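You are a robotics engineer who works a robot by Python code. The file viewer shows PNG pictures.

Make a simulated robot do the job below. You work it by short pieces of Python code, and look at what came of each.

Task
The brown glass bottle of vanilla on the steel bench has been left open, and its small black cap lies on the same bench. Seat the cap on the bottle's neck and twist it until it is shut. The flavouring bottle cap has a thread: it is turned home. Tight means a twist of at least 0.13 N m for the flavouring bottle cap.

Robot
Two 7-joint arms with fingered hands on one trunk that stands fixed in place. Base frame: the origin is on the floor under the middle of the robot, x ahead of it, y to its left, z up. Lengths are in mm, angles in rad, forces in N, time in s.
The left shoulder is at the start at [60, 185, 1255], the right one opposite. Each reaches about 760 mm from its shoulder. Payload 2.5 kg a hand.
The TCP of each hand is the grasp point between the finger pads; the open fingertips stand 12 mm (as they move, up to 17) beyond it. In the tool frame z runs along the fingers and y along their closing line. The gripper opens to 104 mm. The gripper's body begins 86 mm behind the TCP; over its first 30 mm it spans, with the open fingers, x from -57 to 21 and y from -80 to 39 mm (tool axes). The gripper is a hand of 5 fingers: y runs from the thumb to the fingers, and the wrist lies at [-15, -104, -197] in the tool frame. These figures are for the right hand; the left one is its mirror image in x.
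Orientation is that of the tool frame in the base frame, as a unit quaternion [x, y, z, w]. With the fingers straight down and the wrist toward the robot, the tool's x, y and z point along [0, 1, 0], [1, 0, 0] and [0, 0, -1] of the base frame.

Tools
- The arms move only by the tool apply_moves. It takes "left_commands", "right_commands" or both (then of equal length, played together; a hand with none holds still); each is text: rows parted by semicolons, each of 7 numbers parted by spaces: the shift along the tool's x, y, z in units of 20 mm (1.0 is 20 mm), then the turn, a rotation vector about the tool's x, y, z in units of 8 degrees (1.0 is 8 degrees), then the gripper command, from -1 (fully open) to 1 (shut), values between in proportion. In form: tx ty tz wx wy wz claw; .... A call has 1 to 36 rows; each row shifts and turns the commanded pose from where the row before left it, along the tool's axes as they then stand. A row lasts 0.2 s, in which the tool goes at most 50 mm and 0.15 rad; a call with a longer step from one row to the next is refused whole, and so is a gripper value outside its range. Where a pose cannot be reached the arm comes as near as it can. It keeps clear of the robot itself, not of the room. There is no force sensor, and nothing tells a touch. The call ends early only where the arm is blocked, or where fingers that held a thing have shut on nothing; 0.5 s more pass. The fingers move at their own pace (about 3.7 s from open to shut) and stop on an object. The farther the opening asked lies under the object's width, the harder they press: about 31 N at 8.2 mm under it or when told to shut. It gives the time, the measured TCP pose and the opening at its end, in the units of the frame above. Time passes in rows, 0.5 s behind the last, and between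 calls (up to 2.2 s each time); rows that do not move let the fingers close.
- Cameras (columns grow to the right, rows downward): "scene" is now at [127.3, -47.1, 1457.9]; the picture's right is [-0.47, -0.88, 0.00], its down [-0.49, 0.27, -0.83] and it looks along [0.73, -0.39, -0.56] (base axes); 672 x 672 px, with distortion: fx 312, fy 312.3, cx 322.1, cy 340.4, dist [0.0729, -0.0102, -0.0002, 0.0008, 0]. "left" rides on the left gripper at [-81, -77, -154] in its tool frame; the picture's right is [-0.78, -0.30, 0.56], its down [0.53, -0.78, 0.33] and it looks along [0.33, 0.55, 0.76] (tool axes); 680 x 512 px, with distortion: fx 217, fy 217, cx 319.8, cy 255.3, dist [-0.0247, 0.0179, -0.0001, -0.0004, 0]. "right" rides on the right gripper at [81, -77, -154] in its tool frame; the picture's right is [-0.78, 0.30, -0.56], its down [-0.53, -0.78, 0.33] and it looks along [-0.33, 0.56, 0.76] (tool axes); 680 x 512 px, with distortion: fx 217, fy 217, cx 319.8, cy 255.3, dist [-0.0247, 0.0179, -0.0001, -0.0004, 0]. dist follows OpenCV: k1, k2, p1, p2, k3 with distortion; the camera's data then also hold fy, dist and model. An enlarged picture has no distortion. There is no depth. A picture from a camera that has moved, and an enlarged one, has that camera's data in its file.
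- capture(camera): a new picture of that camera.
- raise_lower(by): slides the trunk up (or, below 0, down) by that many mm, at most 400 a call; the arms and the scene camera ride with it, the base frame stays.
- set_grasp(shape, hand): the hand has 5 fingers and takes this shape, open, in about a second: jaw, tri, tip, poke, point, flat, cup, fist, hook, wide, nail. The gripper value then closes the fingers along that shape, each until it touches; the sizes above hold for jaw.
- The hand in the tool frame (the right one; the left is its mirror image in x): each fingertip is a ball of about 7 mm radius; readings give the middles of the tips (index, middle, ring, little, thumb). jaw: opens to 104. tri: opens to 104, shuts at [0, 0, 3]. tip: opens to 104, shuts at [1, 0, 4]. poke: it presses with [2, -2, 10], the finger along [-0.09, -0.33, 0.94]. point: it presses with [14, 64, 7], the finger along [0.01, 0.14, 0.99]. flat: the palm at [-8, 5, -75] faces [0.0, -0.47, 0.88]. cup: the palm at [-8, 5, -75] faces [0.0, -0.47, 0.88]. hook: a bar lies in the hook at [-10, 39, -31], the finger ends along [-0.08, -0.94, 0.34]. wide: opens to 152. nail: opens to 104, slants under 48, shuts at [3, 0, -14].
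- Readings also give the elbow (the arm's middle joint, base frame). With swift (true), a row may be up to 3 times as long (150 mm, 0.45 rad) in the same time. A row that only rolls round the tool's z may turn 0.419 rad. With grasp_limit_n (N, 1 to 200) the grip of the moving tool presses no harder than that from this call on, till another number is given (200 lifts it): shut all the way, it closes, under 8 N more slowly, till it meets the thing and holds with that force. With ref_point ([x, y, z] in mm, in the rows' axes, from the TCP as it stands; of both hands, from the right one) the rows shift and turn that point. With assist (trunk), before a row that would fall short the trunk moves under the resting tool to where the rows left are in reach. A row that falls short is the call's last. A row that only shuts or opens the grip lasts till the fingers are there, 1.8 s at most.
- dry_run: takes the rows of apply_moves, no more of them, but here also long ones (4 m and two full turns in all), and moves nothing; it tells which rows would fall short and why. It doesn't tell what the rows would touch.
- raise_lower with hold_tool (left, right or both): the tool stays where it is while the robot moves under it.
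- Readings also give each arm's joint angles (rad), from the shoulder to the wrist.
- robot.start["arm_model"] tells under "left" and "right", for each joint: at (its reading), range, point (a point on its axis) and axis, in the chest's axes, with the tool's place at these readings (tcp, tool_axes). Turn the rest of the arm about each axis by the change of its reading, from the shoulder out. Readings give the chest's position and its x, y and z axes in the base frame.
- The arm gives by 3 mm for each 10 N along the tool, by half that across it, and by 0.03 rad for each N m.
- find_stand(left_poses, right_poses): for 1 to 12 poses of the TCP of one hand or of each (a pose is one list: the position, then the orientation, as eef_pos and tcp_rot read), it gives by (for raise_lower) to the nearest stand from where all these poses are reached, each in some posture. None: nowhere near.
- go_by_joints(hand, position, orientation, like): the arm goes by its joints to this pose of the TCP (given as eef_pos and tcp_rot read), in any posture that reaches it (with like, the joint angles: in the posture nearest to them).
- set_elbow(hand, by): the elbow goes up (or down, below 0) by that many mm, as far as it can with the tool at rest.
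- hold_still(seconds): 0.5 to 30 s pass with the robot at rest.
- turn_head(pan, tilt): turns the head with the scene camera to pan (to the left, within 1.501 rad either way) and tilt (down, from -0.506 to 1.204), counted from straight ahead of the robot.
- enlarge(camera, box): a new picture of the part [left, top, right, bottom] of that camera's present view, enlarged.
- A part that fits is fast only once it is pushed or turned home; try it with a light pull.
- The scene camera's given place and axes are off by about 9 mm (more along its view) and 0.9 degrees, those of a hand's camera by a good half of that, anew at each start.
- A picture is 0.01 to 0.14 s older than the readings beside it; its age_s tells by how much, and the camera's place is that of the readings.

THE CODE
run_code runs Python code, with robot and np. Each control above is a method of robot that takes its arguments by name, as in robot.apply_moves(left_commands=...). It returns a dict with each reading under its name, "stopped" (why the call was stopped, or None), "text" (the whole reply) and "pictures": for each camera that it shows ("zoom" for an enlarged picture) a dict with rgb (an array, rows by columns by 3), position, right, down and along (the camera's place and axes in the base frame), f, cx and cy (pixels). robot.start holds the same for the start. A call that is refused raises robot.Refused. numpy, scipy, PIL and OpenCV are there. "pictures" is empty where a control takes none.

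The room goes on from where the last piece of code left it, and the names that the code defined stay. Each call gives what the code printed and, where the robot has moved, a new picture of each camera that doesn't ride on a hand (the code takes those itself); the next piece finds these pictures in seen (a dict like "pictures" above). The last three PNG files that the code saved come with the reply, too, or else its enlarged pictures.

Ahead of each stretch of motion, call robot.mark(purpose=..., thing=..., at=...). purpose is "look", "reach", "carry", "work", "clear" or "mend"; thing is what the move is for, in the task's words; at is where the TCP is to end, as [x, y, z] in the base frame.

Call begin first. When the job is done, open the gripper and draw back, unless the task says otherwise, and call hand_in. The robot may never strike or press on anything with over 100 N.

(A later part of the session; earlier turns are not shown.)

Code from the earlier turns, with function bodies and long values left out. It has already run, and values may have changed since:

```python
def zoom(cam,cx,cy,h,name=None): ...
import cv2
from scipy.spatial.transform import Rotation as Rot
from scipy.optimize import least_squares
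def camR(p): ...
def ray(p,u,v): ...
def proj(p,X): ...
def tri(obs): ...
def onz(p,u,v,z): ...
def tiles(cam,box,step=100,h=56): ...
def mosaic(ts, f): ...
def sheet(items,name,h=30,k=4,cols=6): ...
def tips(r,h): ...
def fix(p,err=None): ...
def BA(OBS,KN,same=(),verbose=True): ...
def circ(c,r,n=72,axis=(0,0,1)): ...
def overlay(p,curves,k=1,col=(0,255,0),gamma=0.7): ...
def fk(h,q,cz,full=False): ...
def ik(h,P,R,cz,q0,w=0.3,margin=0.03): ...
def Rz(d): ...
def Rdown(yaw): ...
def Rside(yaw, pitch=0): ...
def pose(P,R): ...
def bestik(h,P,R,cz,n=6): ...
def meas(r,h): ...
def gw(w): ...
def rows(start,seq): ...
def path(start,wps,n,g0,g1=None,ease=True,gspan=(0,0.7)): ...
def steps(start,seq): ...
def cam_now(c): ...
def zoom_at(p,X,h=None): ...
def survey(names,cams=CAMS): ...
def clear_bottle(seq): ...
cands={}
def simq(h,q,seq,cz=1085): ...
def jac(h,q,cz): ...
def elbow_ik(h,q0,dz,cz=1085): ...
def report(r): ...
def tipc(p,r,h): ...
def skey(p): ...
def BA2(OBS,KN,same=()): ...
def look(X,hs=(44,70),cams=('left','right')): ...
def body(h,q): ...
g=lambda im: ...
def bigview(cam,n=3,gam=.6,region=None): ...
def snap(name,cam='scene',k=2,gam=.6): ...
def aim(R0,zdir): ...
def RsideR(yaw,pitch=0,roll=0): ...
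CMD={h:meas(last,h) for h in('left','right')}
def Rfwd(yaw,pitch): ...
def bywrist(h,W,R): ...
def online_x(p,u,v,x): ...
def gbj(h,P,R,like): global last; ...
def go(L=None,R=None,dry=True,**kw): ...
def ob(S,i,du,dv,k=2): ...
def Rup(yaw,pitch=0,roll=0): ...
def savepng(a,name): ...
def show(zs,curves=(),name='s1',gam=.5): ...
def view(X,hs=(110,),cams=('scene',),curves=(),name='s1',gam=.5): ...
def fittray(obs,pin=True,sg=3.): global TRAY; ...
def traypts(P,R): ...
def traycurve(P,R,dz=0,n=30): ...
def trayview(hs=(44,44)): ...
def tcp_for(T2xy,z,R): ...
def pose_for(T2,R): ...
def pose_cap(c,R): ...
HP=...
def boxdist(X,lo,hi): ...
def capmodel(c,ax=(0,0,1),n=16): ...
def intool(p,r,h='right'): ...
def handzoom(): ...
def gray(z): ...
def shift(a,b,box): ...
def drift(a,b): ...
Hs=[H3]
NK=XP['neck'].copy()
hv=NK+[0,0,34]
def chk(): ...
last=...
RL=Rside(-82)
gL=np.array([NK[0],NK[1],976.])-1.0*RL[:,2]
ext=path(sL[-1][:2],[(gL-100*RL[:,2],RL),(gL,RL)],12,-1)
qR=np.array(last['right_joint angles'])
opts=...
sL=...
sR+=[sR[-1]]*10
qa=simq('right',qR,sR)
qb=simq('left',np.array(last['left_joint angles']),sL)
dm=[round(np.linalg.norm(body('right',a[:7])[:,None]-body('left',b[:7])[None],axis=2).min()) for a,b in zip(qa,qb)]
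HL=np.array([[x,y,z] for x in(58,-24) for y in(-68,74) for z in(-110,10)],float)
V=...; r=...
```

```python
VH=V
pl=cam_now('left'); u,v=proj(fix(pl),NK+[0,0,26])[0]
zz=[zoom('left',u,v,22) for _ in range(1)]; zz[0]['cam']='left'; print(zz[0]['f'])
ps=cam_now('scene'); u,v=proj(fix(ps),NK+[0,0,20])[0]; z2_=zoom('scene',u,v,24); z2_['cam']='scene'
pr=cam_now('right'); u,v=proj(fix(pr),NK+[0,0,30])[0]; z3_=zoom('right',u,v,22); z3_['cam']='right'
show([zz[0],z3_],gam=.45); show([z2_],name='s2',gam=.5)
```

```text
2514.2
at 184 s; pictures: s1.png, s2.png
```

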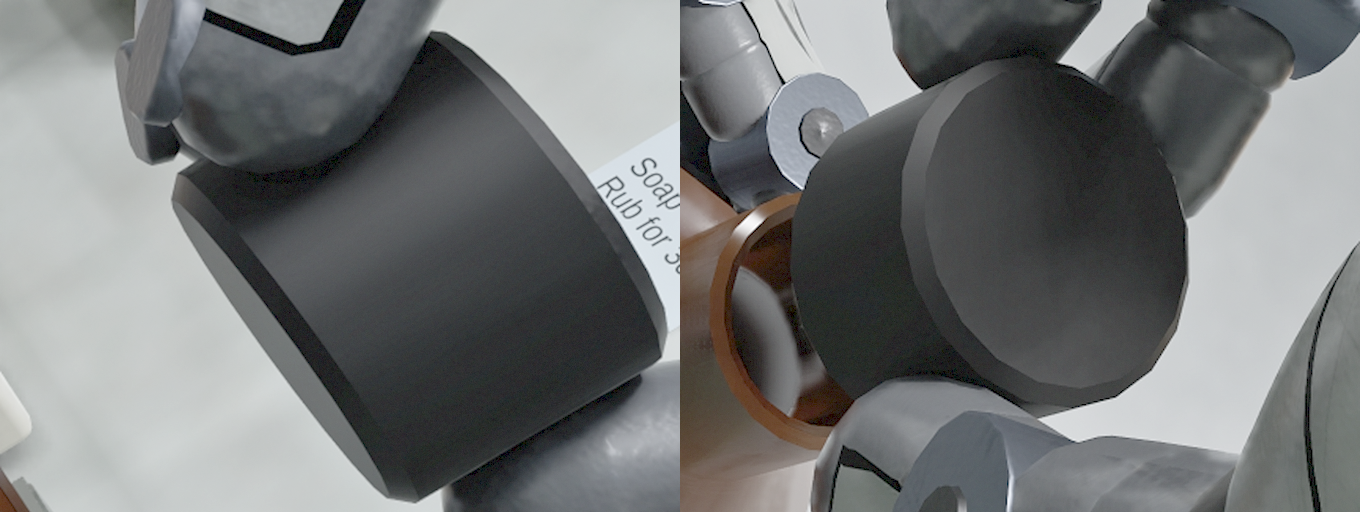

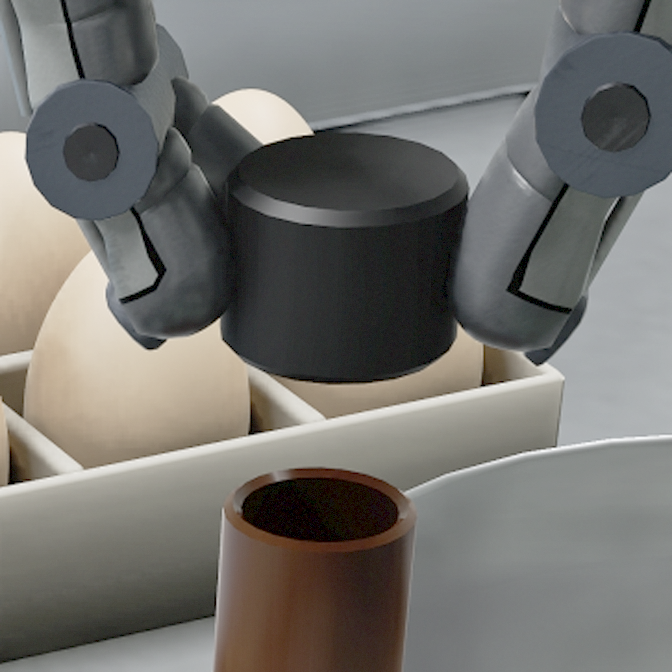

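```python
u0,v0=proj(fix(VH[1]),NK)[0]
nk,e=tri([(fix(VH[0]),242,334.5),(fix(VH[1]),u0+5,v0),(fix(z2_),320,510)]); print(nk,e)
PL,RLm=meas(last,'left'); print('neck in left tool',RLm.T@(nk-PL), 'left cam only',RLm.T@(ray(fix(VH[0]),242,334.5)[0]+ray(fix(VH[0]),242,334.5)[1]*np.linalg.norm(nk-fix(VH[0])['position'])-PL))
last=robot.capture(camera='left'); report(last)
zA=zoom_at(pr,[545,-308,976],55); zB=zoom_at(pl,[545,-308,976],75)
cv=[circ([nk[0],nk[1],978.3],28.4,36)]
savepng(np.hstack([overlay(z,cv+tipc(z,last,'left'))[:512] for z in(zA,zB)]),'s1')
```

```text
[ 544.7 -310.9 1049. ] [1.4, 1.2, 1.0]
neck in left tool [-73.08913913  -1.44777154   2.19583681] left cam only [-73.0629945   -2.74274354   2.83885629]
Traceback (most recent call last):
  File "code91", line 5, in <module>
    last=robot.capture(camera='left'); report(last)
                                       ~~~~~~^^^^^^
  File "code23", line 17, in report
    P,Rm=meas(r,h)
         ~~~~^^^^^
  File "code14", line 4, in meas
    def meas(r,h): return np.array(r[h+'_eef_pos'],float),Rot.from_quat(r[h+'_tcp_rot']).as_matrix()
                                   ~^^^^^^^^^^^^^^
KeyError: 'left_eef_pos'
at 184 s; pictures: none, as the robot has not moved
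```

```python
last=r
gL=gL-1.3*RL[:,1]
robot.mark(purpose='reach',thing='vanilla bottle',at=[float(x) for x in gL.round()])
GL=gw(51)
r=go(L=[(gL,RL,gw(72)),(gL,RL,gw(62)),(gL,RL,GL),(gL,RL,GL)])
chk()
def three(X,hs=(36,36,30)):
    out=[]
    for c,h in zip(('left','right','scene'),hs):
        p=cam_now(c); out.append(zoom_at(p,X,h))
    return out
W=three(NK+[0,0,14]); show(W,[circ(nk,11,16)],gam=.55)
WB=look([545,-310,985],(85,56),('left','scene')); show(WB,[circ(nk,11,16),circ([nk[0],nk[1],978.3],28.4,24),circ([nk[0],nk[1],905],28.4,24)],name='s2',gam=.6)
```

```text
stopped: None clock 185.6 chest [0.3, 0.1, 1085.9] [-480.0, 460.0]
left pos [ 544.7 -308.7  976.5] err [0.7 1.1 0.5] roterr [-0.0055  0.0066  0.0035] w 49.8 q [1.014, -0.264, -1.203, 0.965, -0.525, -0.323, 2.934]
   tips [[-5.3, 32.1, 4.0], [10.9, 33.5, 4.0], [27.3, 33.9, 0.8], [42.8, 30.9, -11.9], [-0.4, -32.8, 3.0]]
right pos [ 542.9 -310.4 1082.4] err [-2.5  0.2 -0.2] roterr [0.0026 0.0011 0.0014] w 18.8 q [1.66, 0.634, -0.518, 0.733, 1.192, -1.852, -0.737]
   tips [[8.8, 16.5, 4.5], [-7.2, 16.2, 4.2], [-24.8, -6.2, -61.9], [-36.4, -6.8, -67.6], [0.9, -19.1, 2.9]]
w 18.8 [[8.8, 16.5, 4.5], [-7.2, 16.2, 4.2], [0.9, -19.1, 2.9]]
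{'capL': (0.3, 1.3, 0.95), 'capR': (0.0, 1.0, 1.0), 'index': (0.0, 0.3, 1.0), 'mid': (0.0, 0.3, 1.0), 'thumb': (0.3, 1.7, 1.0)}
at 186 s; pictures: scene, s1.png, s2.png
```

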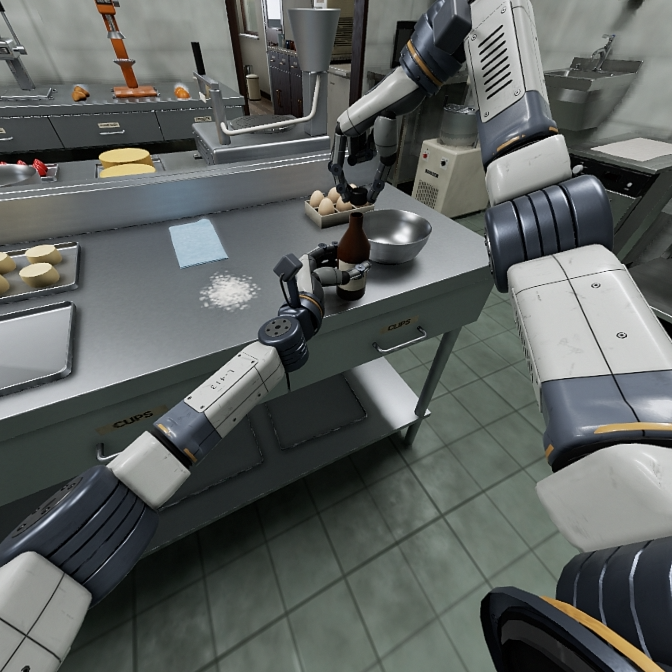

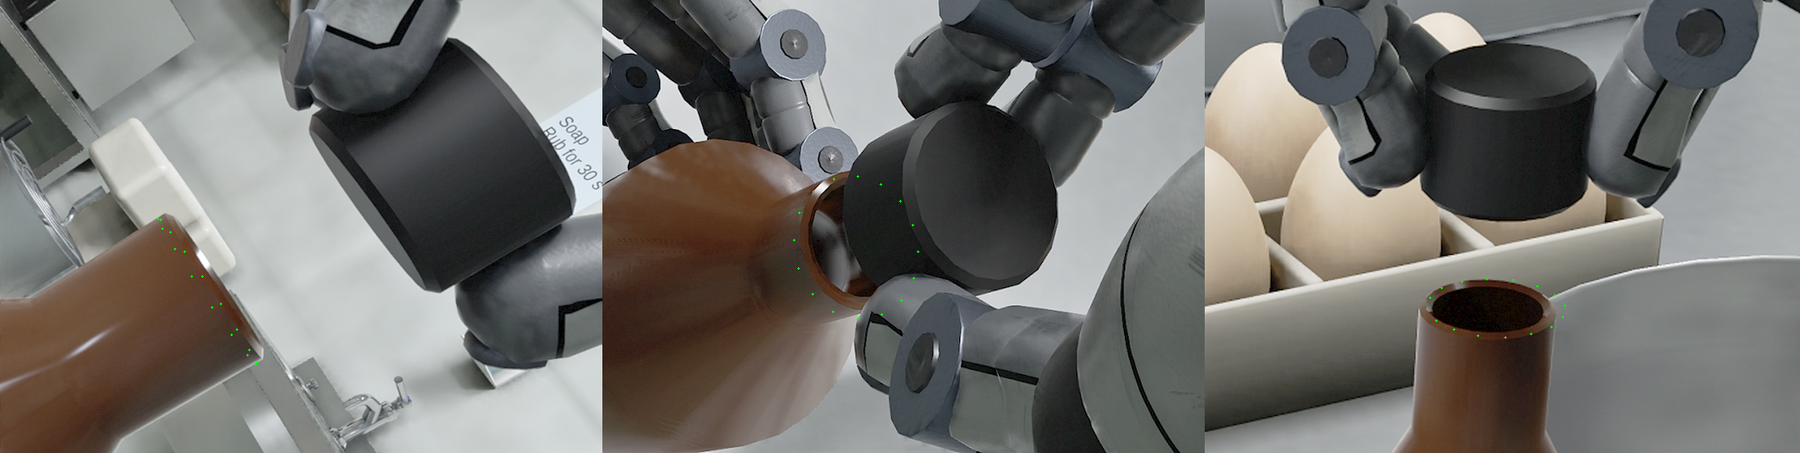

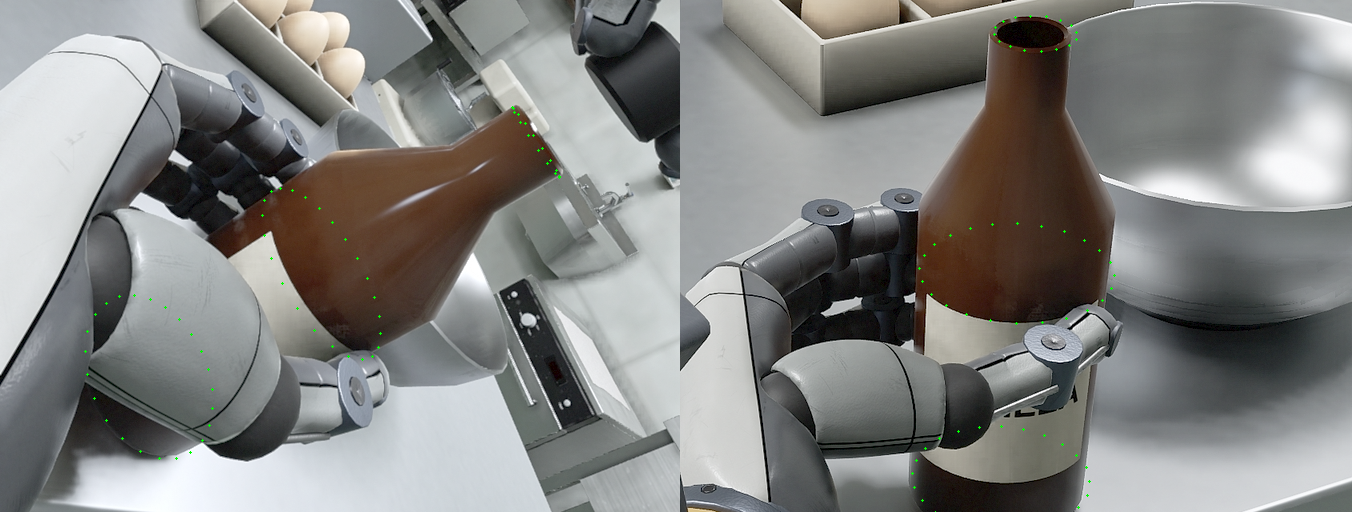

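```python
from scipy.ndimage import map_coordinates
def axis(t): a=np.array([t[0],t[1],1.]); return a/np.linalg.norm(a)
def frame(a):
    e1=np.cross([0,1,0],a);e1/=np.linalg.norm(e1); return e1,np.cross(a,e1)
DIM=dict(R=12.85,H=17.6,c=1.05,r=11.0)
def feats(cam,C,a,kind,dim):
    """visible edge samples: (radius key, depth, angle or side)"""
    e1,e2=frame(a); v=cam-C; az=np.arctan2(v@e2,v@e1); up=v@a; out=[]
    if kind=='cap':
        for d in np.radians(np.arange(-180,180,8)):
            near=abs(d)<np.radians(78); far=abs(d)>np.radians(105)
            if up>40: out.append(('top',az+d))
            elif near: out.append(('top',az+d))
            if up>130 and far: out.append(('topc',az+d))
            if near and up>130: out.append(('botc',az+d))
            if up<-dim['H']-8 and (near or far): out.append(('bot',az+d))
            elif near and up<40: out.append(('bot',az+d))
        for sgn in(1,-1):
            for f in np.linspace(.12,.88,8): out.append(('side',az+sgn*np.arccos(dim['R']/np.hypot(v@e1,v@e2)),f))
    else:
        if kind=='neck':
            for d in np.radians(np.arange(-180,180,10)):
                if up>40 and abs(d)>np.radians(100): out.append(('ntop',az+d))
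                if up<=40 and abs(d)>np.radians(115): out.append(('ntop0',az+d))
        for sgn in(1,-1):
            for f in np.linspace(*NR,10): out.append(('nside',az+sgn*np.arccos(dim['r']/np.hypot(v@e1,v@e2)),f))
    return out
NR=[2,17]
def fpt(f,C,a,dim):
    e1,e2=frame(a); k=f[0]; R,H,c=dim['R'],dim['H'],dim['c']
    r,d={'top':(R-c,0),'topc':(R,c),'botc':(R,H-c),'bot':(R-c,H),'side':(R,H*f[-1]),'ntop':(dim['r']-.4,0.1),'ntop0':(dim['r']-.8,0),'nside':(dim['r'],f[-1])}[k]
    rad=np.cos(f[1])*e1+np.sin(f[1])*e2; return C+r*rad-d*a,(a if 'side' in k else np.cross(a,rad))
def fitall(W,x0,neck='neck',free=False,name='s1',rngs=(14,8,5,3,3)):
    Q=[fix(z) for z in W]; I=[cv2.GaussianBlur(((z['rgb']/255)**.5).astype(np.float32),(0,0),1.0) for z in W]
    x=np.array(x0,float)
    def unpack(x):
        dim=dict(DIM); dim['R']+=x[16]; dim['H']+=x[17]; return x[0:3],axis(x[3:5]),x[5:8],axis(x[8:10]),x[10:16].reshape(3,2),dim
    for rg in rngs:
        N,an,C,ac,of,dim=unpack(x); M=[]
        for i,q in enumerate(Q):
            for kind,c_,a_ in((neck,N,an),('cap',C,ac)):
                for f in feats(q['position'],c_,a_,kind,dim):
                    X,T=fpt(f,c_,a_,dim); uv=proj(q,[X,X+.1*T]); t=uv[1]-uv[0]; t/=np.linalg.norm(t); n=np.array([-t[1],t[0]]); p=uv[0]+of[i]
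                    ss=np.arange(-rg-1,rg+1.01,.5); pts=p+np.outer(ss,n)
                    if pts.min()<1 or pts[:,0].max()>I[i].shape[1]-2 or pts[:,1].max()>I[i].shape[0]-2: continue
                    pr=np.mean([np.stack([map_coordinates(I[i][...,c],(pts+k*t).T[::-1],order=1) for c in range(3)],1) for k in(-2,0,2)],0)
                    gr=np.linalg.norm(pr[4:]-pr[:-4],axis=1); j=(gr*np.exp(-(ss[2:-2]/rg)**2)).argmax()
                    if gr[j]>0.015: M.append((i,kind,f,p+ss[2+j]*n,n,min(1,gr[j]/.08)))
        def res(x):
            N,an,C,ac,of,dim=unpack(x); r=[]
            for i in range(len(Q)):
                m=[k for k in M if k[0]==i]
                if not m: continue
                X=np.array([fpt(k[2],*((C,ac) if k[1]=='cap' else (N,an)),dim)[0] for k in m])
                r+=list(((proj(Q[i],X)+of[i]-[k[3] for k in m])*[k[4] for k in m]).sum(1)*[k[5] for k in m])
            return np.r_[r,x[3:5]/.004,x[10:16]/np.repeat([10,10,8],2),x[16:]/(1 if free else .001),(x[2]-x0[2])/(3 if neck=='neck' else .01)]
        so=least_squares(res,x,loss='cauchy',f_scale=max(1,rg/4),x_scale=np.r_[1,1,1,.05,.05,1,1,1,.05,.05,[8]*6,1,1],max_nfev=12); x=so.x
    N,an,C,ac,of,dim=unpack(x); ims=[]
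    for i,q in enumerate(Q):
        im=(255*(W[i]['rgb']/255)**.55).astype(np.uint8)
        for k in M:
            if k[0]==i:
                u,v=proj(q,fpt(k[2],*((C,ac) if k[1]=='cap' else (N,an)),dim)[0])[0]+of[i]; cv2.circle(im,(int(round(u)),int(round(v))),1,(0,255,0),-1)
        ims.append(im[(80 if W[i]['cam']=='scene' else 0):][:512,60:620])
    savepng(np.hstack(ims),name)
    B=C-dim['H']*ac
    print('neck',N.round(2),'tilt',np.degrees(x[3:5]).round(1),'| cap top',C.round(2),'tilt',np.degrees(x[8:10]).round(1),'| bottom-neck',(B-N).round(2),'| offs',of.round(1).tolist(),'dim',round(dim['R'],2),round(dim['H'],2))
    return x
k=2032/1800
nk0=tri([(fix(W[0]),215*k,286*k),(fix(W[1]),865*k-680,241*k),(fix(W[2]),1488*k-1360,310*k+80)]); print(nk0)
c0=tri([(fix(W[0]),515*k,122*k),(fix(W[1]),986*k-680,192*k),(fix(W[2]),1513*k-1360,71*k+80)]); print(c0)
of0=np.ravel([np.array(p)-proj(fix(z),nk0[0])[0] for z,p in zip(W,((215*k,286*k),(865*k-680,241*k),(1488*k-1360,310*k+80)))])
X1=fitall(W,np.r_[nk0[0],0,0,c0[0],0,0,of0,0,0],free=True)
```

```text
(array([ 545.1, -310.3, 1049.6]), [0.9, 0.7, 1.1])
(array([ 542.3, -309.6, 1087.1]), [0.6, 0.6, 0.8])
neck [ 549.74 -310.47 1049.46] tilt [-0.1 -0. ] | cap top [ 547.05 -310.11 1086.84] tilt [ 0.9 -0. ] | bottom-neck [-2.98  0.36 19.17] | offs [[28.6, 24.5], [-22.4, 5.9], [9.5, 15.5]] dim 12.9 18.21
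at 186 s; pictures: s1.png
```

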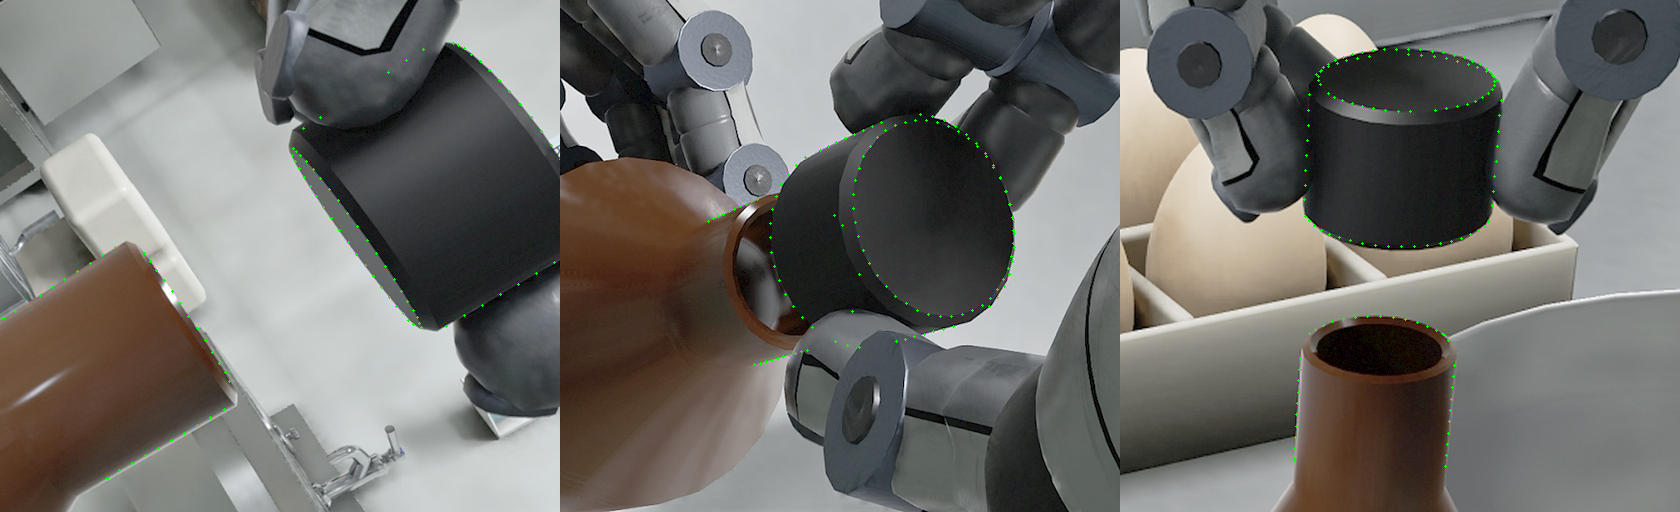

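```python
DIM.update(R=12.8,H=18.0,r=10.75)
X1=fitall(W,np.r_[nk0[0],0,0,c0[0],0,0,of0,0,0],free=False,name='s0')
d=X1[0:3]-(X1[5:8]-18*axis(X1[8:10]))
robot.mark(purpose='carry',thing='black cap onto the neck of the vanilla bottle',at=[548,-311,1052])
tgt=CMD['right'][0]+d+[0,0,2.5]; print(tgt)
r=go(R=path(CMD['right'],[(tgt,Rdown(45))],6,1.0))
W=three(NK+[0,0,6]); x=X1.copy(); x[5:8]+=d+[0,0,2.5]
X2=fitall(W,x)
import os; os.remove('s0.png')
```

```text
neck [ 546.72 -309.89 1049.97] tilt [-0.1  0.2] | cap top [ 544.56 -309.68 1086.89] tilt [0.9 0.1] | bottom-neck [-2.46  0.17 18.92] | offs [[14.6, 11.2], [-6.2, 3.4], [2.7, 9.4]] dim 12.8 18.0
[ 547.84597378 -310.75901489 1066.15325027]
stopped: None clock 187.1 chest [0.3, 0.1, 1085.9] [-480.0, 460.0]
left pos [ 544.6 -308.8  976.5] err [0.6 1.  0.5] roterr [-0.0035  0.0068  0.0015] w 50.6 q [1.014, -0.262, -1.203, 0.965, -0.524, -0.323, 2.934]
   tips [[-5.1, 32.8, 4.4], [10.9, 33.5, 4.0], [27.3, 33.9, 0.8], [42.8, 30.9, -11.9], [0.1, -33.2, 3.2]]
right pos [ 545.8 -311.7 1064.8] err [-2.  -0.9 -1.4] roterr [0.0026 0.0011 0.0032] w 18.8 q [1.599, 0.649, -0.504, 0.782, 1.204, -1.831, -0.73]
   tips [[8.8, 16.5, 4.5], [-7.2, 16.2, 4.2], [-24.8, -6.2, -61.9], [-36.4, -6.8, -67.6], [0.9, -19.1, 2.9]]
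neck [ 545.31 -310.49 1048.96] tilt [0.  0.1] | cap top [ 546.27 -310.07 1069.65] tilt [0.9 0.1] | bottom-neck [0.66 0.39 2.69] | offs [[18.1, 1.6], [-4.4, -4.8], [0.6, 2.9]] dim 12.8 18.0
at 187 s; pictures: scene, s1.png
```

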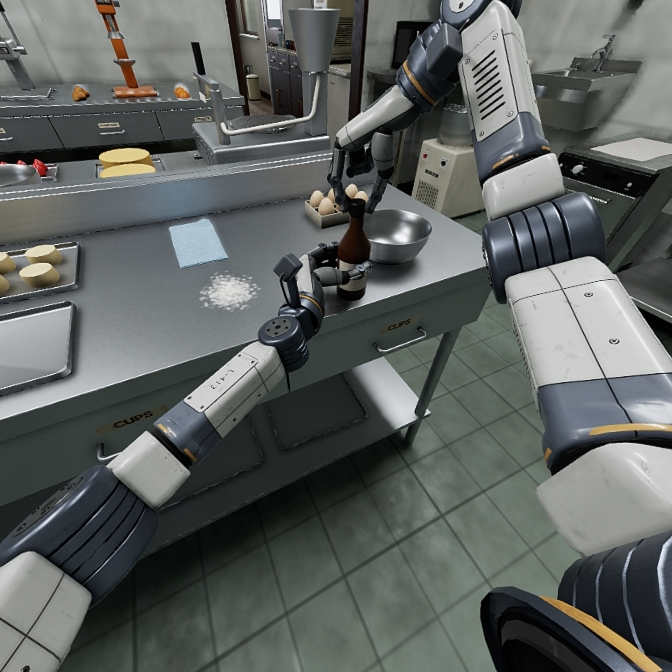

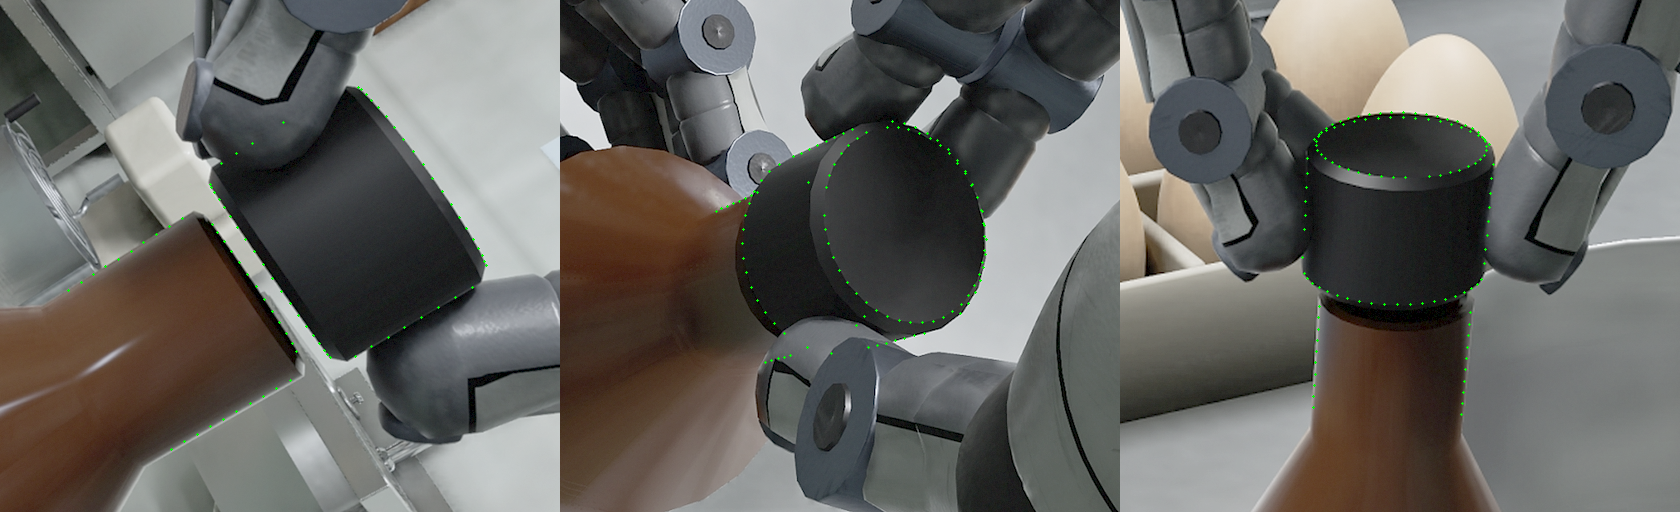

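```python
tgt=CMD['right'][0]+[-0.6,-0.4,-5.0]
r=go(R=path(CMD['right'],[(CMD['right'][0]+[-0.6,-0.4,-1.5],Rdown(45)),(tgt,Rdown(45))],4,1.0,ease=False))
W=three(NK+[0,0,4]); x=X2.copy(); x[5:8]+=[-.6,-.4,-4]
X3=fitall(W,x)
```

```text
stopped: None clock 188.1 chest [0.2, 0.2, 1085.9] [-480.0, 460.0]
left pos [ 544.5 -308.8  976.6] err [0.5 1.  0.6] roterr [-0.0035  0.0068  0.0015] w 50.6 q [1.014, -0.262, -1.203, 0.965, -0.524, -0.323, 2.934]
   tips [[-5.1, 32.8, 4.4], [10.9, 33.5, 4.0], [27.3, 33.9, 0.8], [42.8, 30.9, -11.9], [0.1, -33.2, 3.2]]
right pos [ 546.6 -310.7 1062.5] err [-0.6  0.5  1.3] roterr [ 0.      0.     -0.0005] w 18.8 q [1.581, 0.656, -0.499, 0.799, 1.208, -1.827, -0.726]
   tips [[8.8, 16.5, 4.5], [-7.2, 16.2, 4.2], [-24.8, -6.2, -61.9], [-36.4, -6.8, -67.6], [0.9, -19.1, 2.9]]
neck [ 545.72 -309.93 1048.72] tilt [-0.  0.] | cap top [ 546.25 -310.02 1066.47] tilt [0.1 0.1] | bottom-neck [ 0.49 -0.11 -0.25] | offs [[22.7, 6.5], [0.0, -2.2], [4.8, 1.0]] dim 12.8 18.0
at 188 s; pictures: scene, s1.png
```

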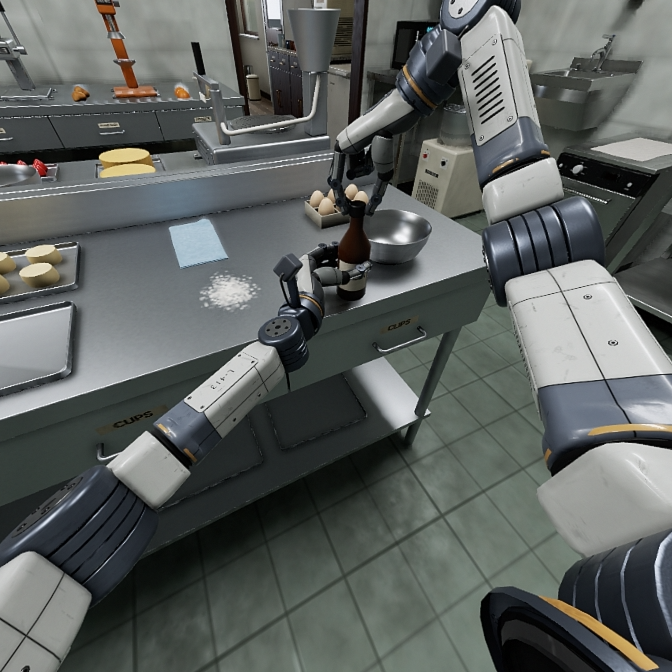

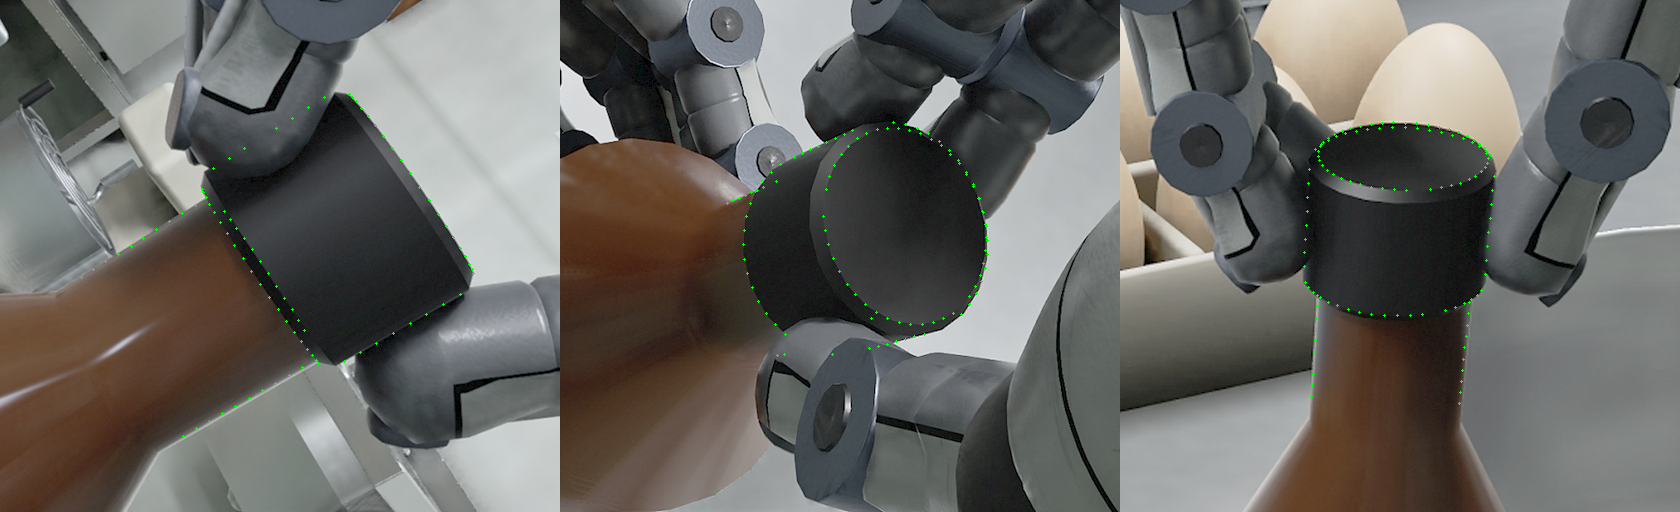

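```python
SB=[334,182,382,230]
def scz():
    z=robot.enlarge(camera='scene',box=SB)['pictures']['zoom']; z['cam']='scene'; return z
SZ=[scz()]
robot.mark(purpose='work',thing='black cap, turned clockwise',at=[546,-310,1061])
AX=np.array([546.0,-310.6,1061.4])
r=go(R=path(CMD['right'],[(AX,Rdown(-25))],12,1.0))
SZ.append(scz())
W=three(NK+[0,0,4]); NR=[4,17]
X4=fitall(W,X3,neck='neckside'); chk()
savepng(np.hstack([g(z['rgb']) for z in SZ]),'s2')
```

```text
stopped: None clock 190.7 chest [0.2, 0.3, 1085.9] [-480.0, 460.0]
left pos [ 544.4 -308.8  976.6] err [0.4 1.  0.6] roterr [-0.0035  0.0068  0.0015] w 50.6 q [1.014, -0.264, -1.203, 0.965, -0.525, -0.323, 2.934]
   tips [[-5.1, 32.8, 4.4], [10.9, 33.5, 4.0], [27.3, 33.9, 0.8], [42.8, 30.9, -11.9], [0.1, -33.2, 3.2]]
right pos [ 545.8 -311.9 1062. ] err [-0.2 -1.3  0.6] roterr [ 0.0026 -0.0078 -0.0012] w 18.4 q [1.424, 0.693, -0.59, 1.401, 0.667, -1.918, 0.613]
   tips [[8.8, 16.5, 4.5], [-8.5, 15.0, 4.0], [-24.8, -6.2, -61.9], [-36.4, -6.8, -67.6], [0.2, -19.5, 2.4]]
neck [ 543.98 -311.15 1048.72] tilt [0.1 0.1] | cap top [ 545.49 -311.48 1066.45] tilt [ 0.1 -0.1] | bottom-neck [ 1.46 -0.29 -0.27] | offs [[12.3, -8.9], [4.5, -6.5], [-8.5, 0.1]] dim 12.8 18.0
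w 18.4 [[8.8, 16.5, 4.5], [-8.5, 15.0, 4.0], [0.2, -19.5, 2.4]]
{'capL': (-3.3, 13.0, 0.79), 'capR': (4.0, 7.0, 0.78), 'index': (1.7, 1.3, 0.76), 'mid': (2.7, 2.7, 0.64), 'thumb': (2.3, 2.0, 0.75)}
at 191 s; pictures: scene, s1.png, s2.png
```

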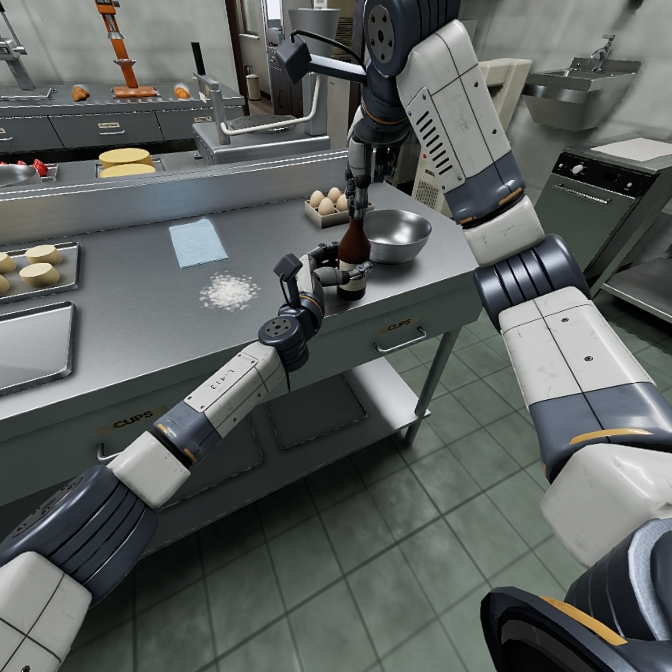

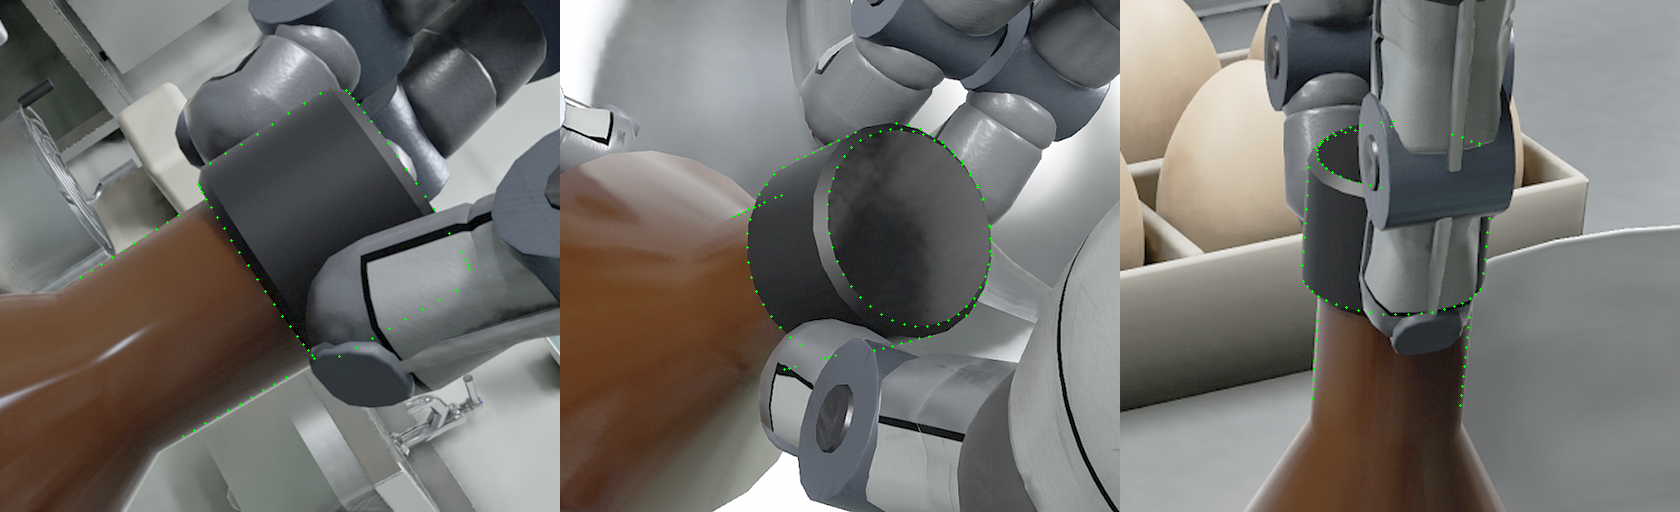

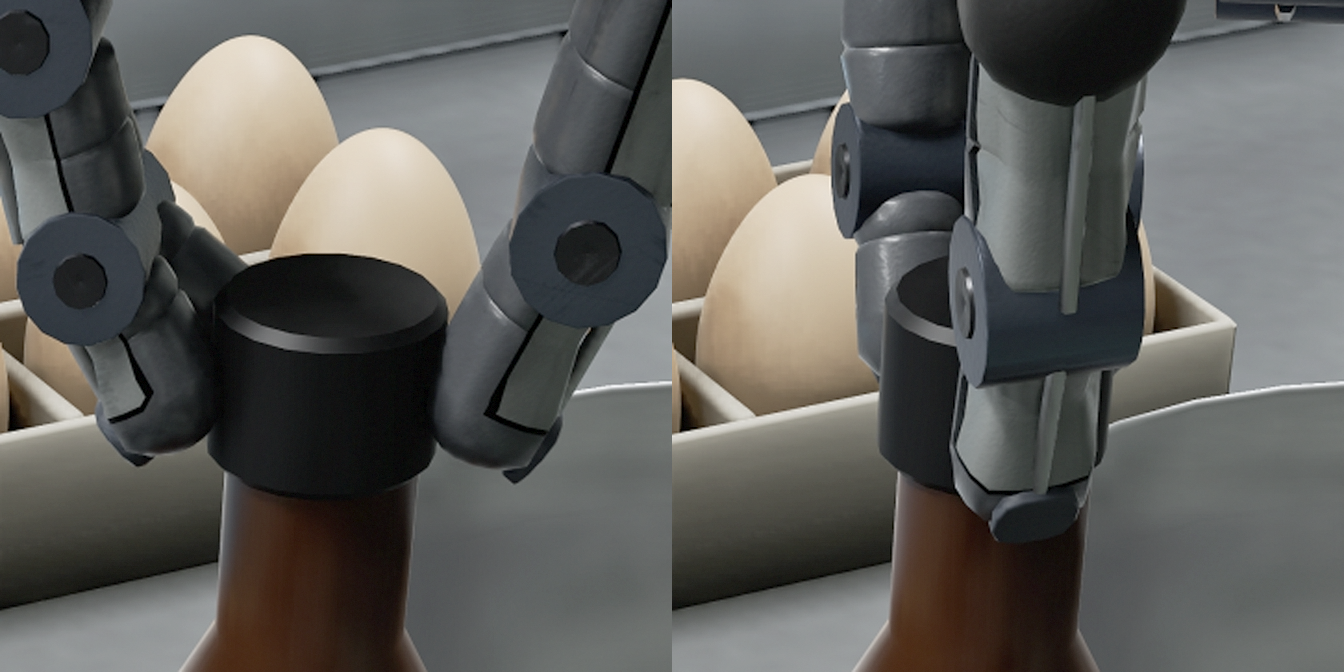

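```python
def facet(z,r,name=None,ntest=(20,)):
    q=intool(z,r); I=cv2.GaussianBlur(((z['rgb'].mean(2)/255)**.5).astype(np.float32),(0,0),0.9*z['f']/1260)
    th=np.radians(np.arange(0,360,1.)); c=np.array([0.5,-1.5]); ztop=-5.
    for it,rg in enumerate((2.2,1.2,.7,.5)):
        rs=12.75+np.arange(-rg-.2,rg+.2,.02); 
        X=np.stack([c[0]+np.outer(np.cos(th),rs),c[1]+np.outer(np.sin(th),rs),np.full((360,len(rs)),ztop+1.05)],-1)
        uv=proj(q,X.reshape(-1,3)); pr=map_coordinates(I,uv.T[::-1],order=1).reshape(360,-1)
        gr=np.abs(pr[:,10:]-pr[:,:-10]); j=gr.argmax(1); rr=rs[5+j]; w=np.minimum(gr.max(1),.06)
        if it==0:
            break
    return None
def topmap(z,r,c=(0.5,-1.5),ztop=-4,k=14,h=18):
    q=intool(z,r); xs=np.arange(-h*k,h*k)/k; X,Y=np.meshgrid(xs+c[0],xs+c[1])
    uv=proj(q,np.c_[X.ravel(),Y.ravel(),np.full(X.size,ztop)]).reshape(*X.shape,2).astype(np.float32)
    return cv2.remap((255*(z['rgb']/255)**.45).astype(np.uint8),uv[...,0],uv[...,1],cv2.INTER_CUBIC)
BOX2=[302,274,346,318]
def capzoom():
    z=robot.enlarge(camera='right',box=BOX2)['pictures']['zoom']; z['cam']='right'; return z
CZ=[capzoom()]
# same hand-fixed view for the earlier picture
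def rewarp(z,ref):
    k=ref['f']/z['f']; return cv2.warpAffine(z['rgb'],np.array([[k,0,ref['cx']-k*z['cx']],[0,k,ref['cy']-k*z['cy']]]),(680,512),flags=cv2.INTER_CUBIC)
savepng(np.hstack([(255*(rewarp(z,CZ[0])/255)**.45).astype(np.uint8) for z in(z3_,CZ[0])]),'s1')
```

```text
at 191 s; pictures: s1.png
```

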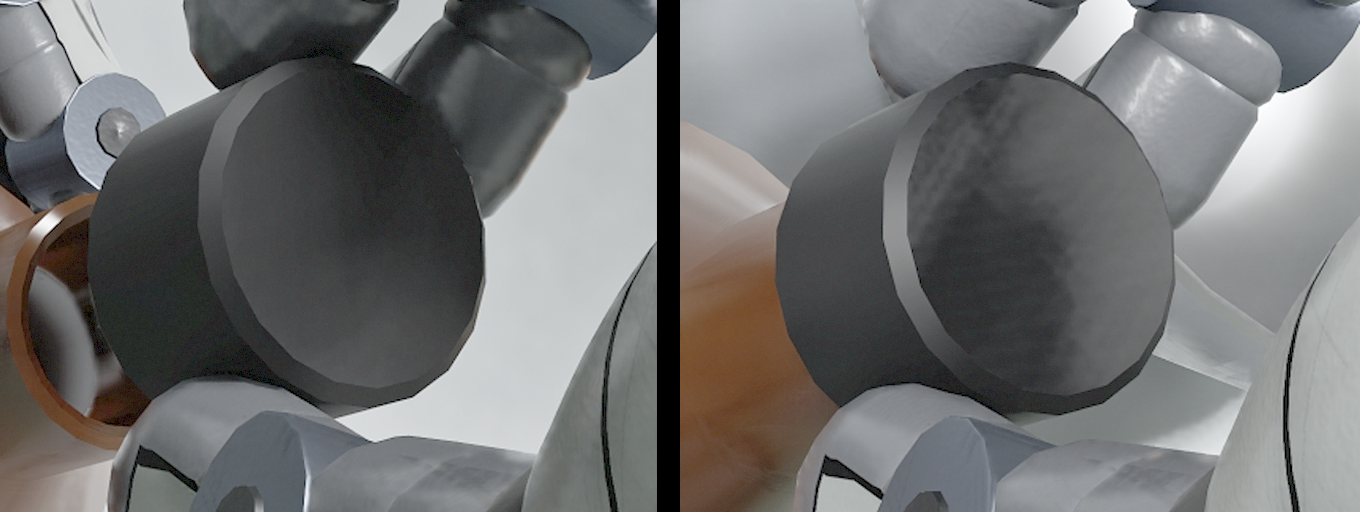

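```python
QT=intool(CZ[0],last)
def phase(z,c0=(0,-2.),zc=-3.3,dbg=False):
    q=dict(QT); q.update(f=z['f'],cx=z['cx'],cy=z['cy'])
    I=cv2.GaussianBlur(((z['rgb'].mean(2)/255)**.5).astype(np.float32),(0,0),1.2)
    th=np.radians(np.arange(0,360,1.)); best=None
    def poly(x,dr=0):
        a=(th-x[3])%(np.pi/10)-np.pi/20; rr=x[2]*np.cos(np.pi/20)/np.cos(a)+dr
        return proj(q,np.c_[x[0]+rr*np.cos(th),x[1]+rr*np.sin(th),np.full(360,zc)])
    az=np.arctan2(q['position'][1],q['position'][0]); near=np.cos(th-az)>0.15; far=np.cos(th-az)<0.05
    def score(x,d):
        gr=map_coordinates(I,poly(x,d).T[::-1],order=1)-map_coordinates(I,poly(x,-d).T[::-1],order=1)
        return -(np.tanh(-gr[near]/.08).sum()+np.tanh(gr[far]/.25).sum())
    from scipy.optimize import minimize
    g0=min(((score([c0[0]+a,c0[1]+b,12.9,0],.3),a,b) for a in np.arange(-3,3.1,.4) for b in np.arange(-3,3.1,.4)))
    out=[]
    for ph in np.radians(np.arange(0,18,3)):
        x=np.array([c0[0]+g0[1],c0[1]+g0[2],12.9,ph])
        for d in(.2,.08): so=minimize(score,x,args=(d,),method='Nelder-Mead',options=dict(initial_simplex=x+np.vstack([np.zeros(4),np.diag([.15,.15,.1,.03])]),xatol=1e-3,fatol=1e-2)); x=so.x
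        out.append((so.fun,x))
    f,x=min(out,key=lambda a:a[0])
    return round(float(np.degrees(x[3])%18),1),x[:3].round(2).tolist(),round(float(-f))
print('hover',phase(z3_),'after 70',phase(CZ[0]))
r=go(R=path(CMD['right'],[(AX+[0.3,0,0],Rdown(-104))],14,1.0))
if r:
    CZ.append(capzoom()); print('after 149',phase(CZ[-1])); SZ.append(scz())
    zl3=look(NK+[0,0,4],(36,),('left',))[0]
    show([zl3,CZ[-1],SZ[-1]],gam=.55)
```

```text
hover (8.1, [0.72, 0.63, 12.89], 131) after 70 (6.7, [-0.04, 0.42, 13.03], 120)
stopped: None clock 193.9 chest [-0.4, 0.1, 1084.8] [-480.0, 460.0]
left pos [ 544.3 -308.9  976.7] err [0.3 0.9 0.7] roterr [-0.0035  0.0068  0.0015] w 50.6 q [1.018, -0.262, -1.206, 0.967, -0.518, -0.325, 2.932]
   tips [[-5.1, 32.8, 4.4], [10.9, 33.5, 4.0], [27.3, 33.9, 0.8], [42.8, 30.9, -11.9], [0.1, -33.2, 3.2]]
right pos [ 545.6 -311.2 1062.4] err [-0.7 -0.6  1. ] roterr [ 0.0035 -0.0045 -0.0024] w 19.8 q [2.0, 0.241, -1.998, 0.447, 1.381, -2.014, 1.763]
   tips [[8.8, 16.5, 4.5], [-8.5, 15.0, 4.0], [-24.8, -6.2, -61.9], [-36.4, -6.8, -67.6], [0.2, -19.5, 2.4]]
after 149 (7.7, [0.1, 0.54, 13.07], 132)
at 194 s; pictures: scene, s1.png
```

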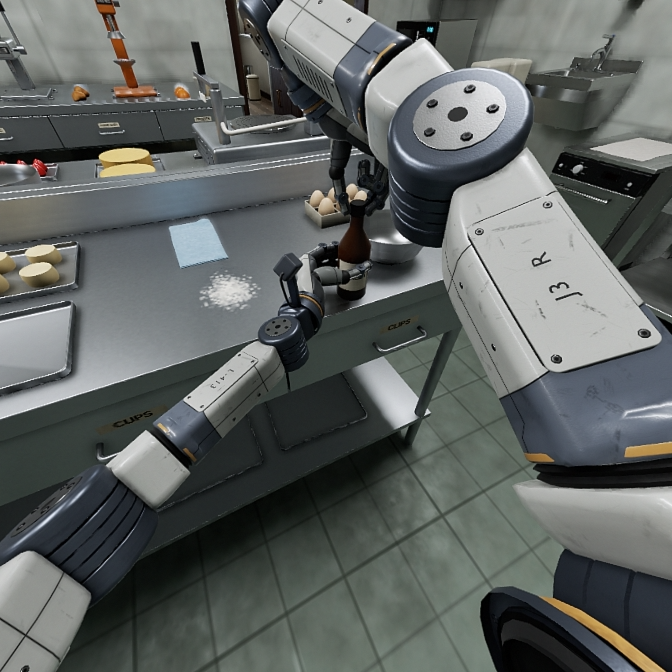

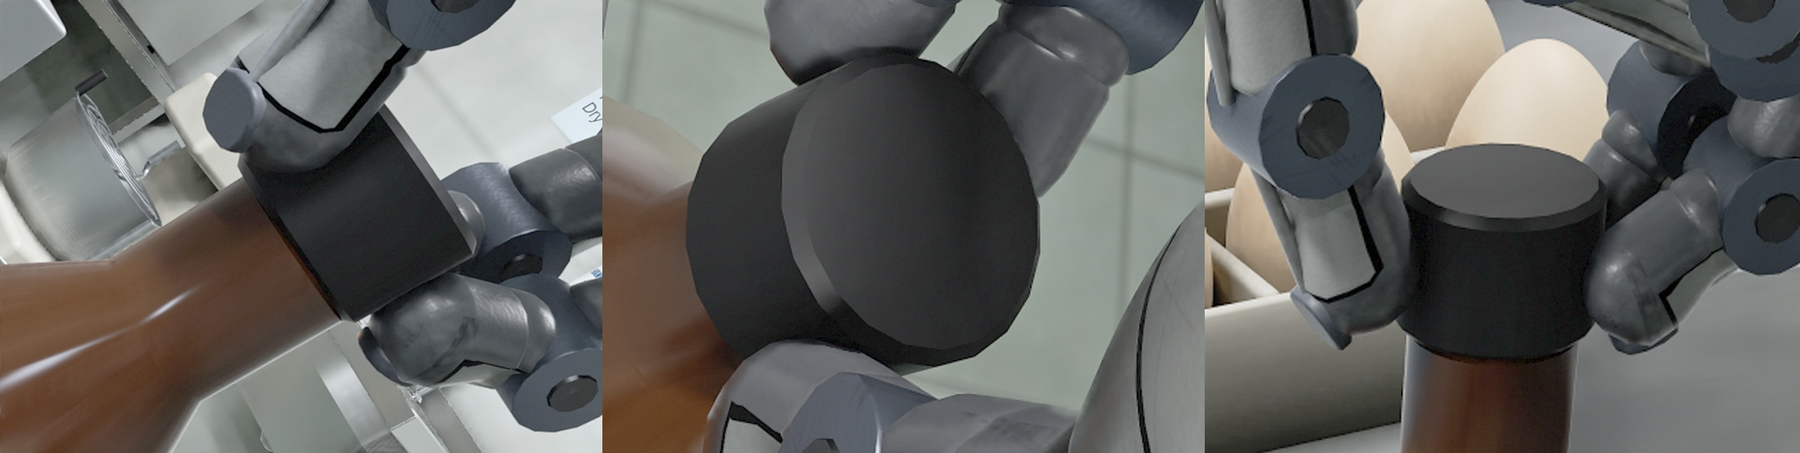

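```python
robot.mark(purpose='work',thing='black cap, light pull to check the thread',at=[546,-310,1066])
r=go(R=path(CMD['right'],[(CMD['right'][0]+[0,0.5,4.5],Rdown(-103))],3,1.0,ease=False))
if r:
    CZ.append(capzoom()); print(phase(CZ[-1])); SZ.append(scz())
    zl3=look(NK+[0,0,4],(36,),('left',))[0]
    show([zl3,CZ[-1],SZ[-1]],gam=.55)
```

```text
stopped: None clock 194.7 chest [-0.4, 0.1, 1084.8] [-480.0, 460.0]
left pos [ 544.4 -308.9  976.7] err [0.4 0.9 0.7] roterr [-0.0035  0.0068  0.0015] w 50.6 q [1.018, -0.262, -1.206, 0.969, -0.518, -0.325, 2.932]
   tips [[-5.1, 32.8, 4.4], [10.9, 33.5, 4.0], [27.3, 33.9, 0.8], [42.8, 30.9, -11.9], [0.1, -33.2, 3.2]]
right pos [ 544.9 -310.2 1065.2] err [-1.4 -0.1 -0.7] roterr [-0.002   0.0002  0.0005] w 20.0 q [2.007, 0.241, -1.995, 0.454, 1.375, -2.012, 1.747]
   tips [[8.8, 16.5, 4.5], [-7.7, 14.5, 4.2], [-24.8, -6.2, -61.9], [-36.4, -6.8, -67.6], [0.2, -19.5, 2.4]]
(6.8, [0.28, 0.63, 13.12], 126)
at 195 s; pictures: scene, s1.png
```

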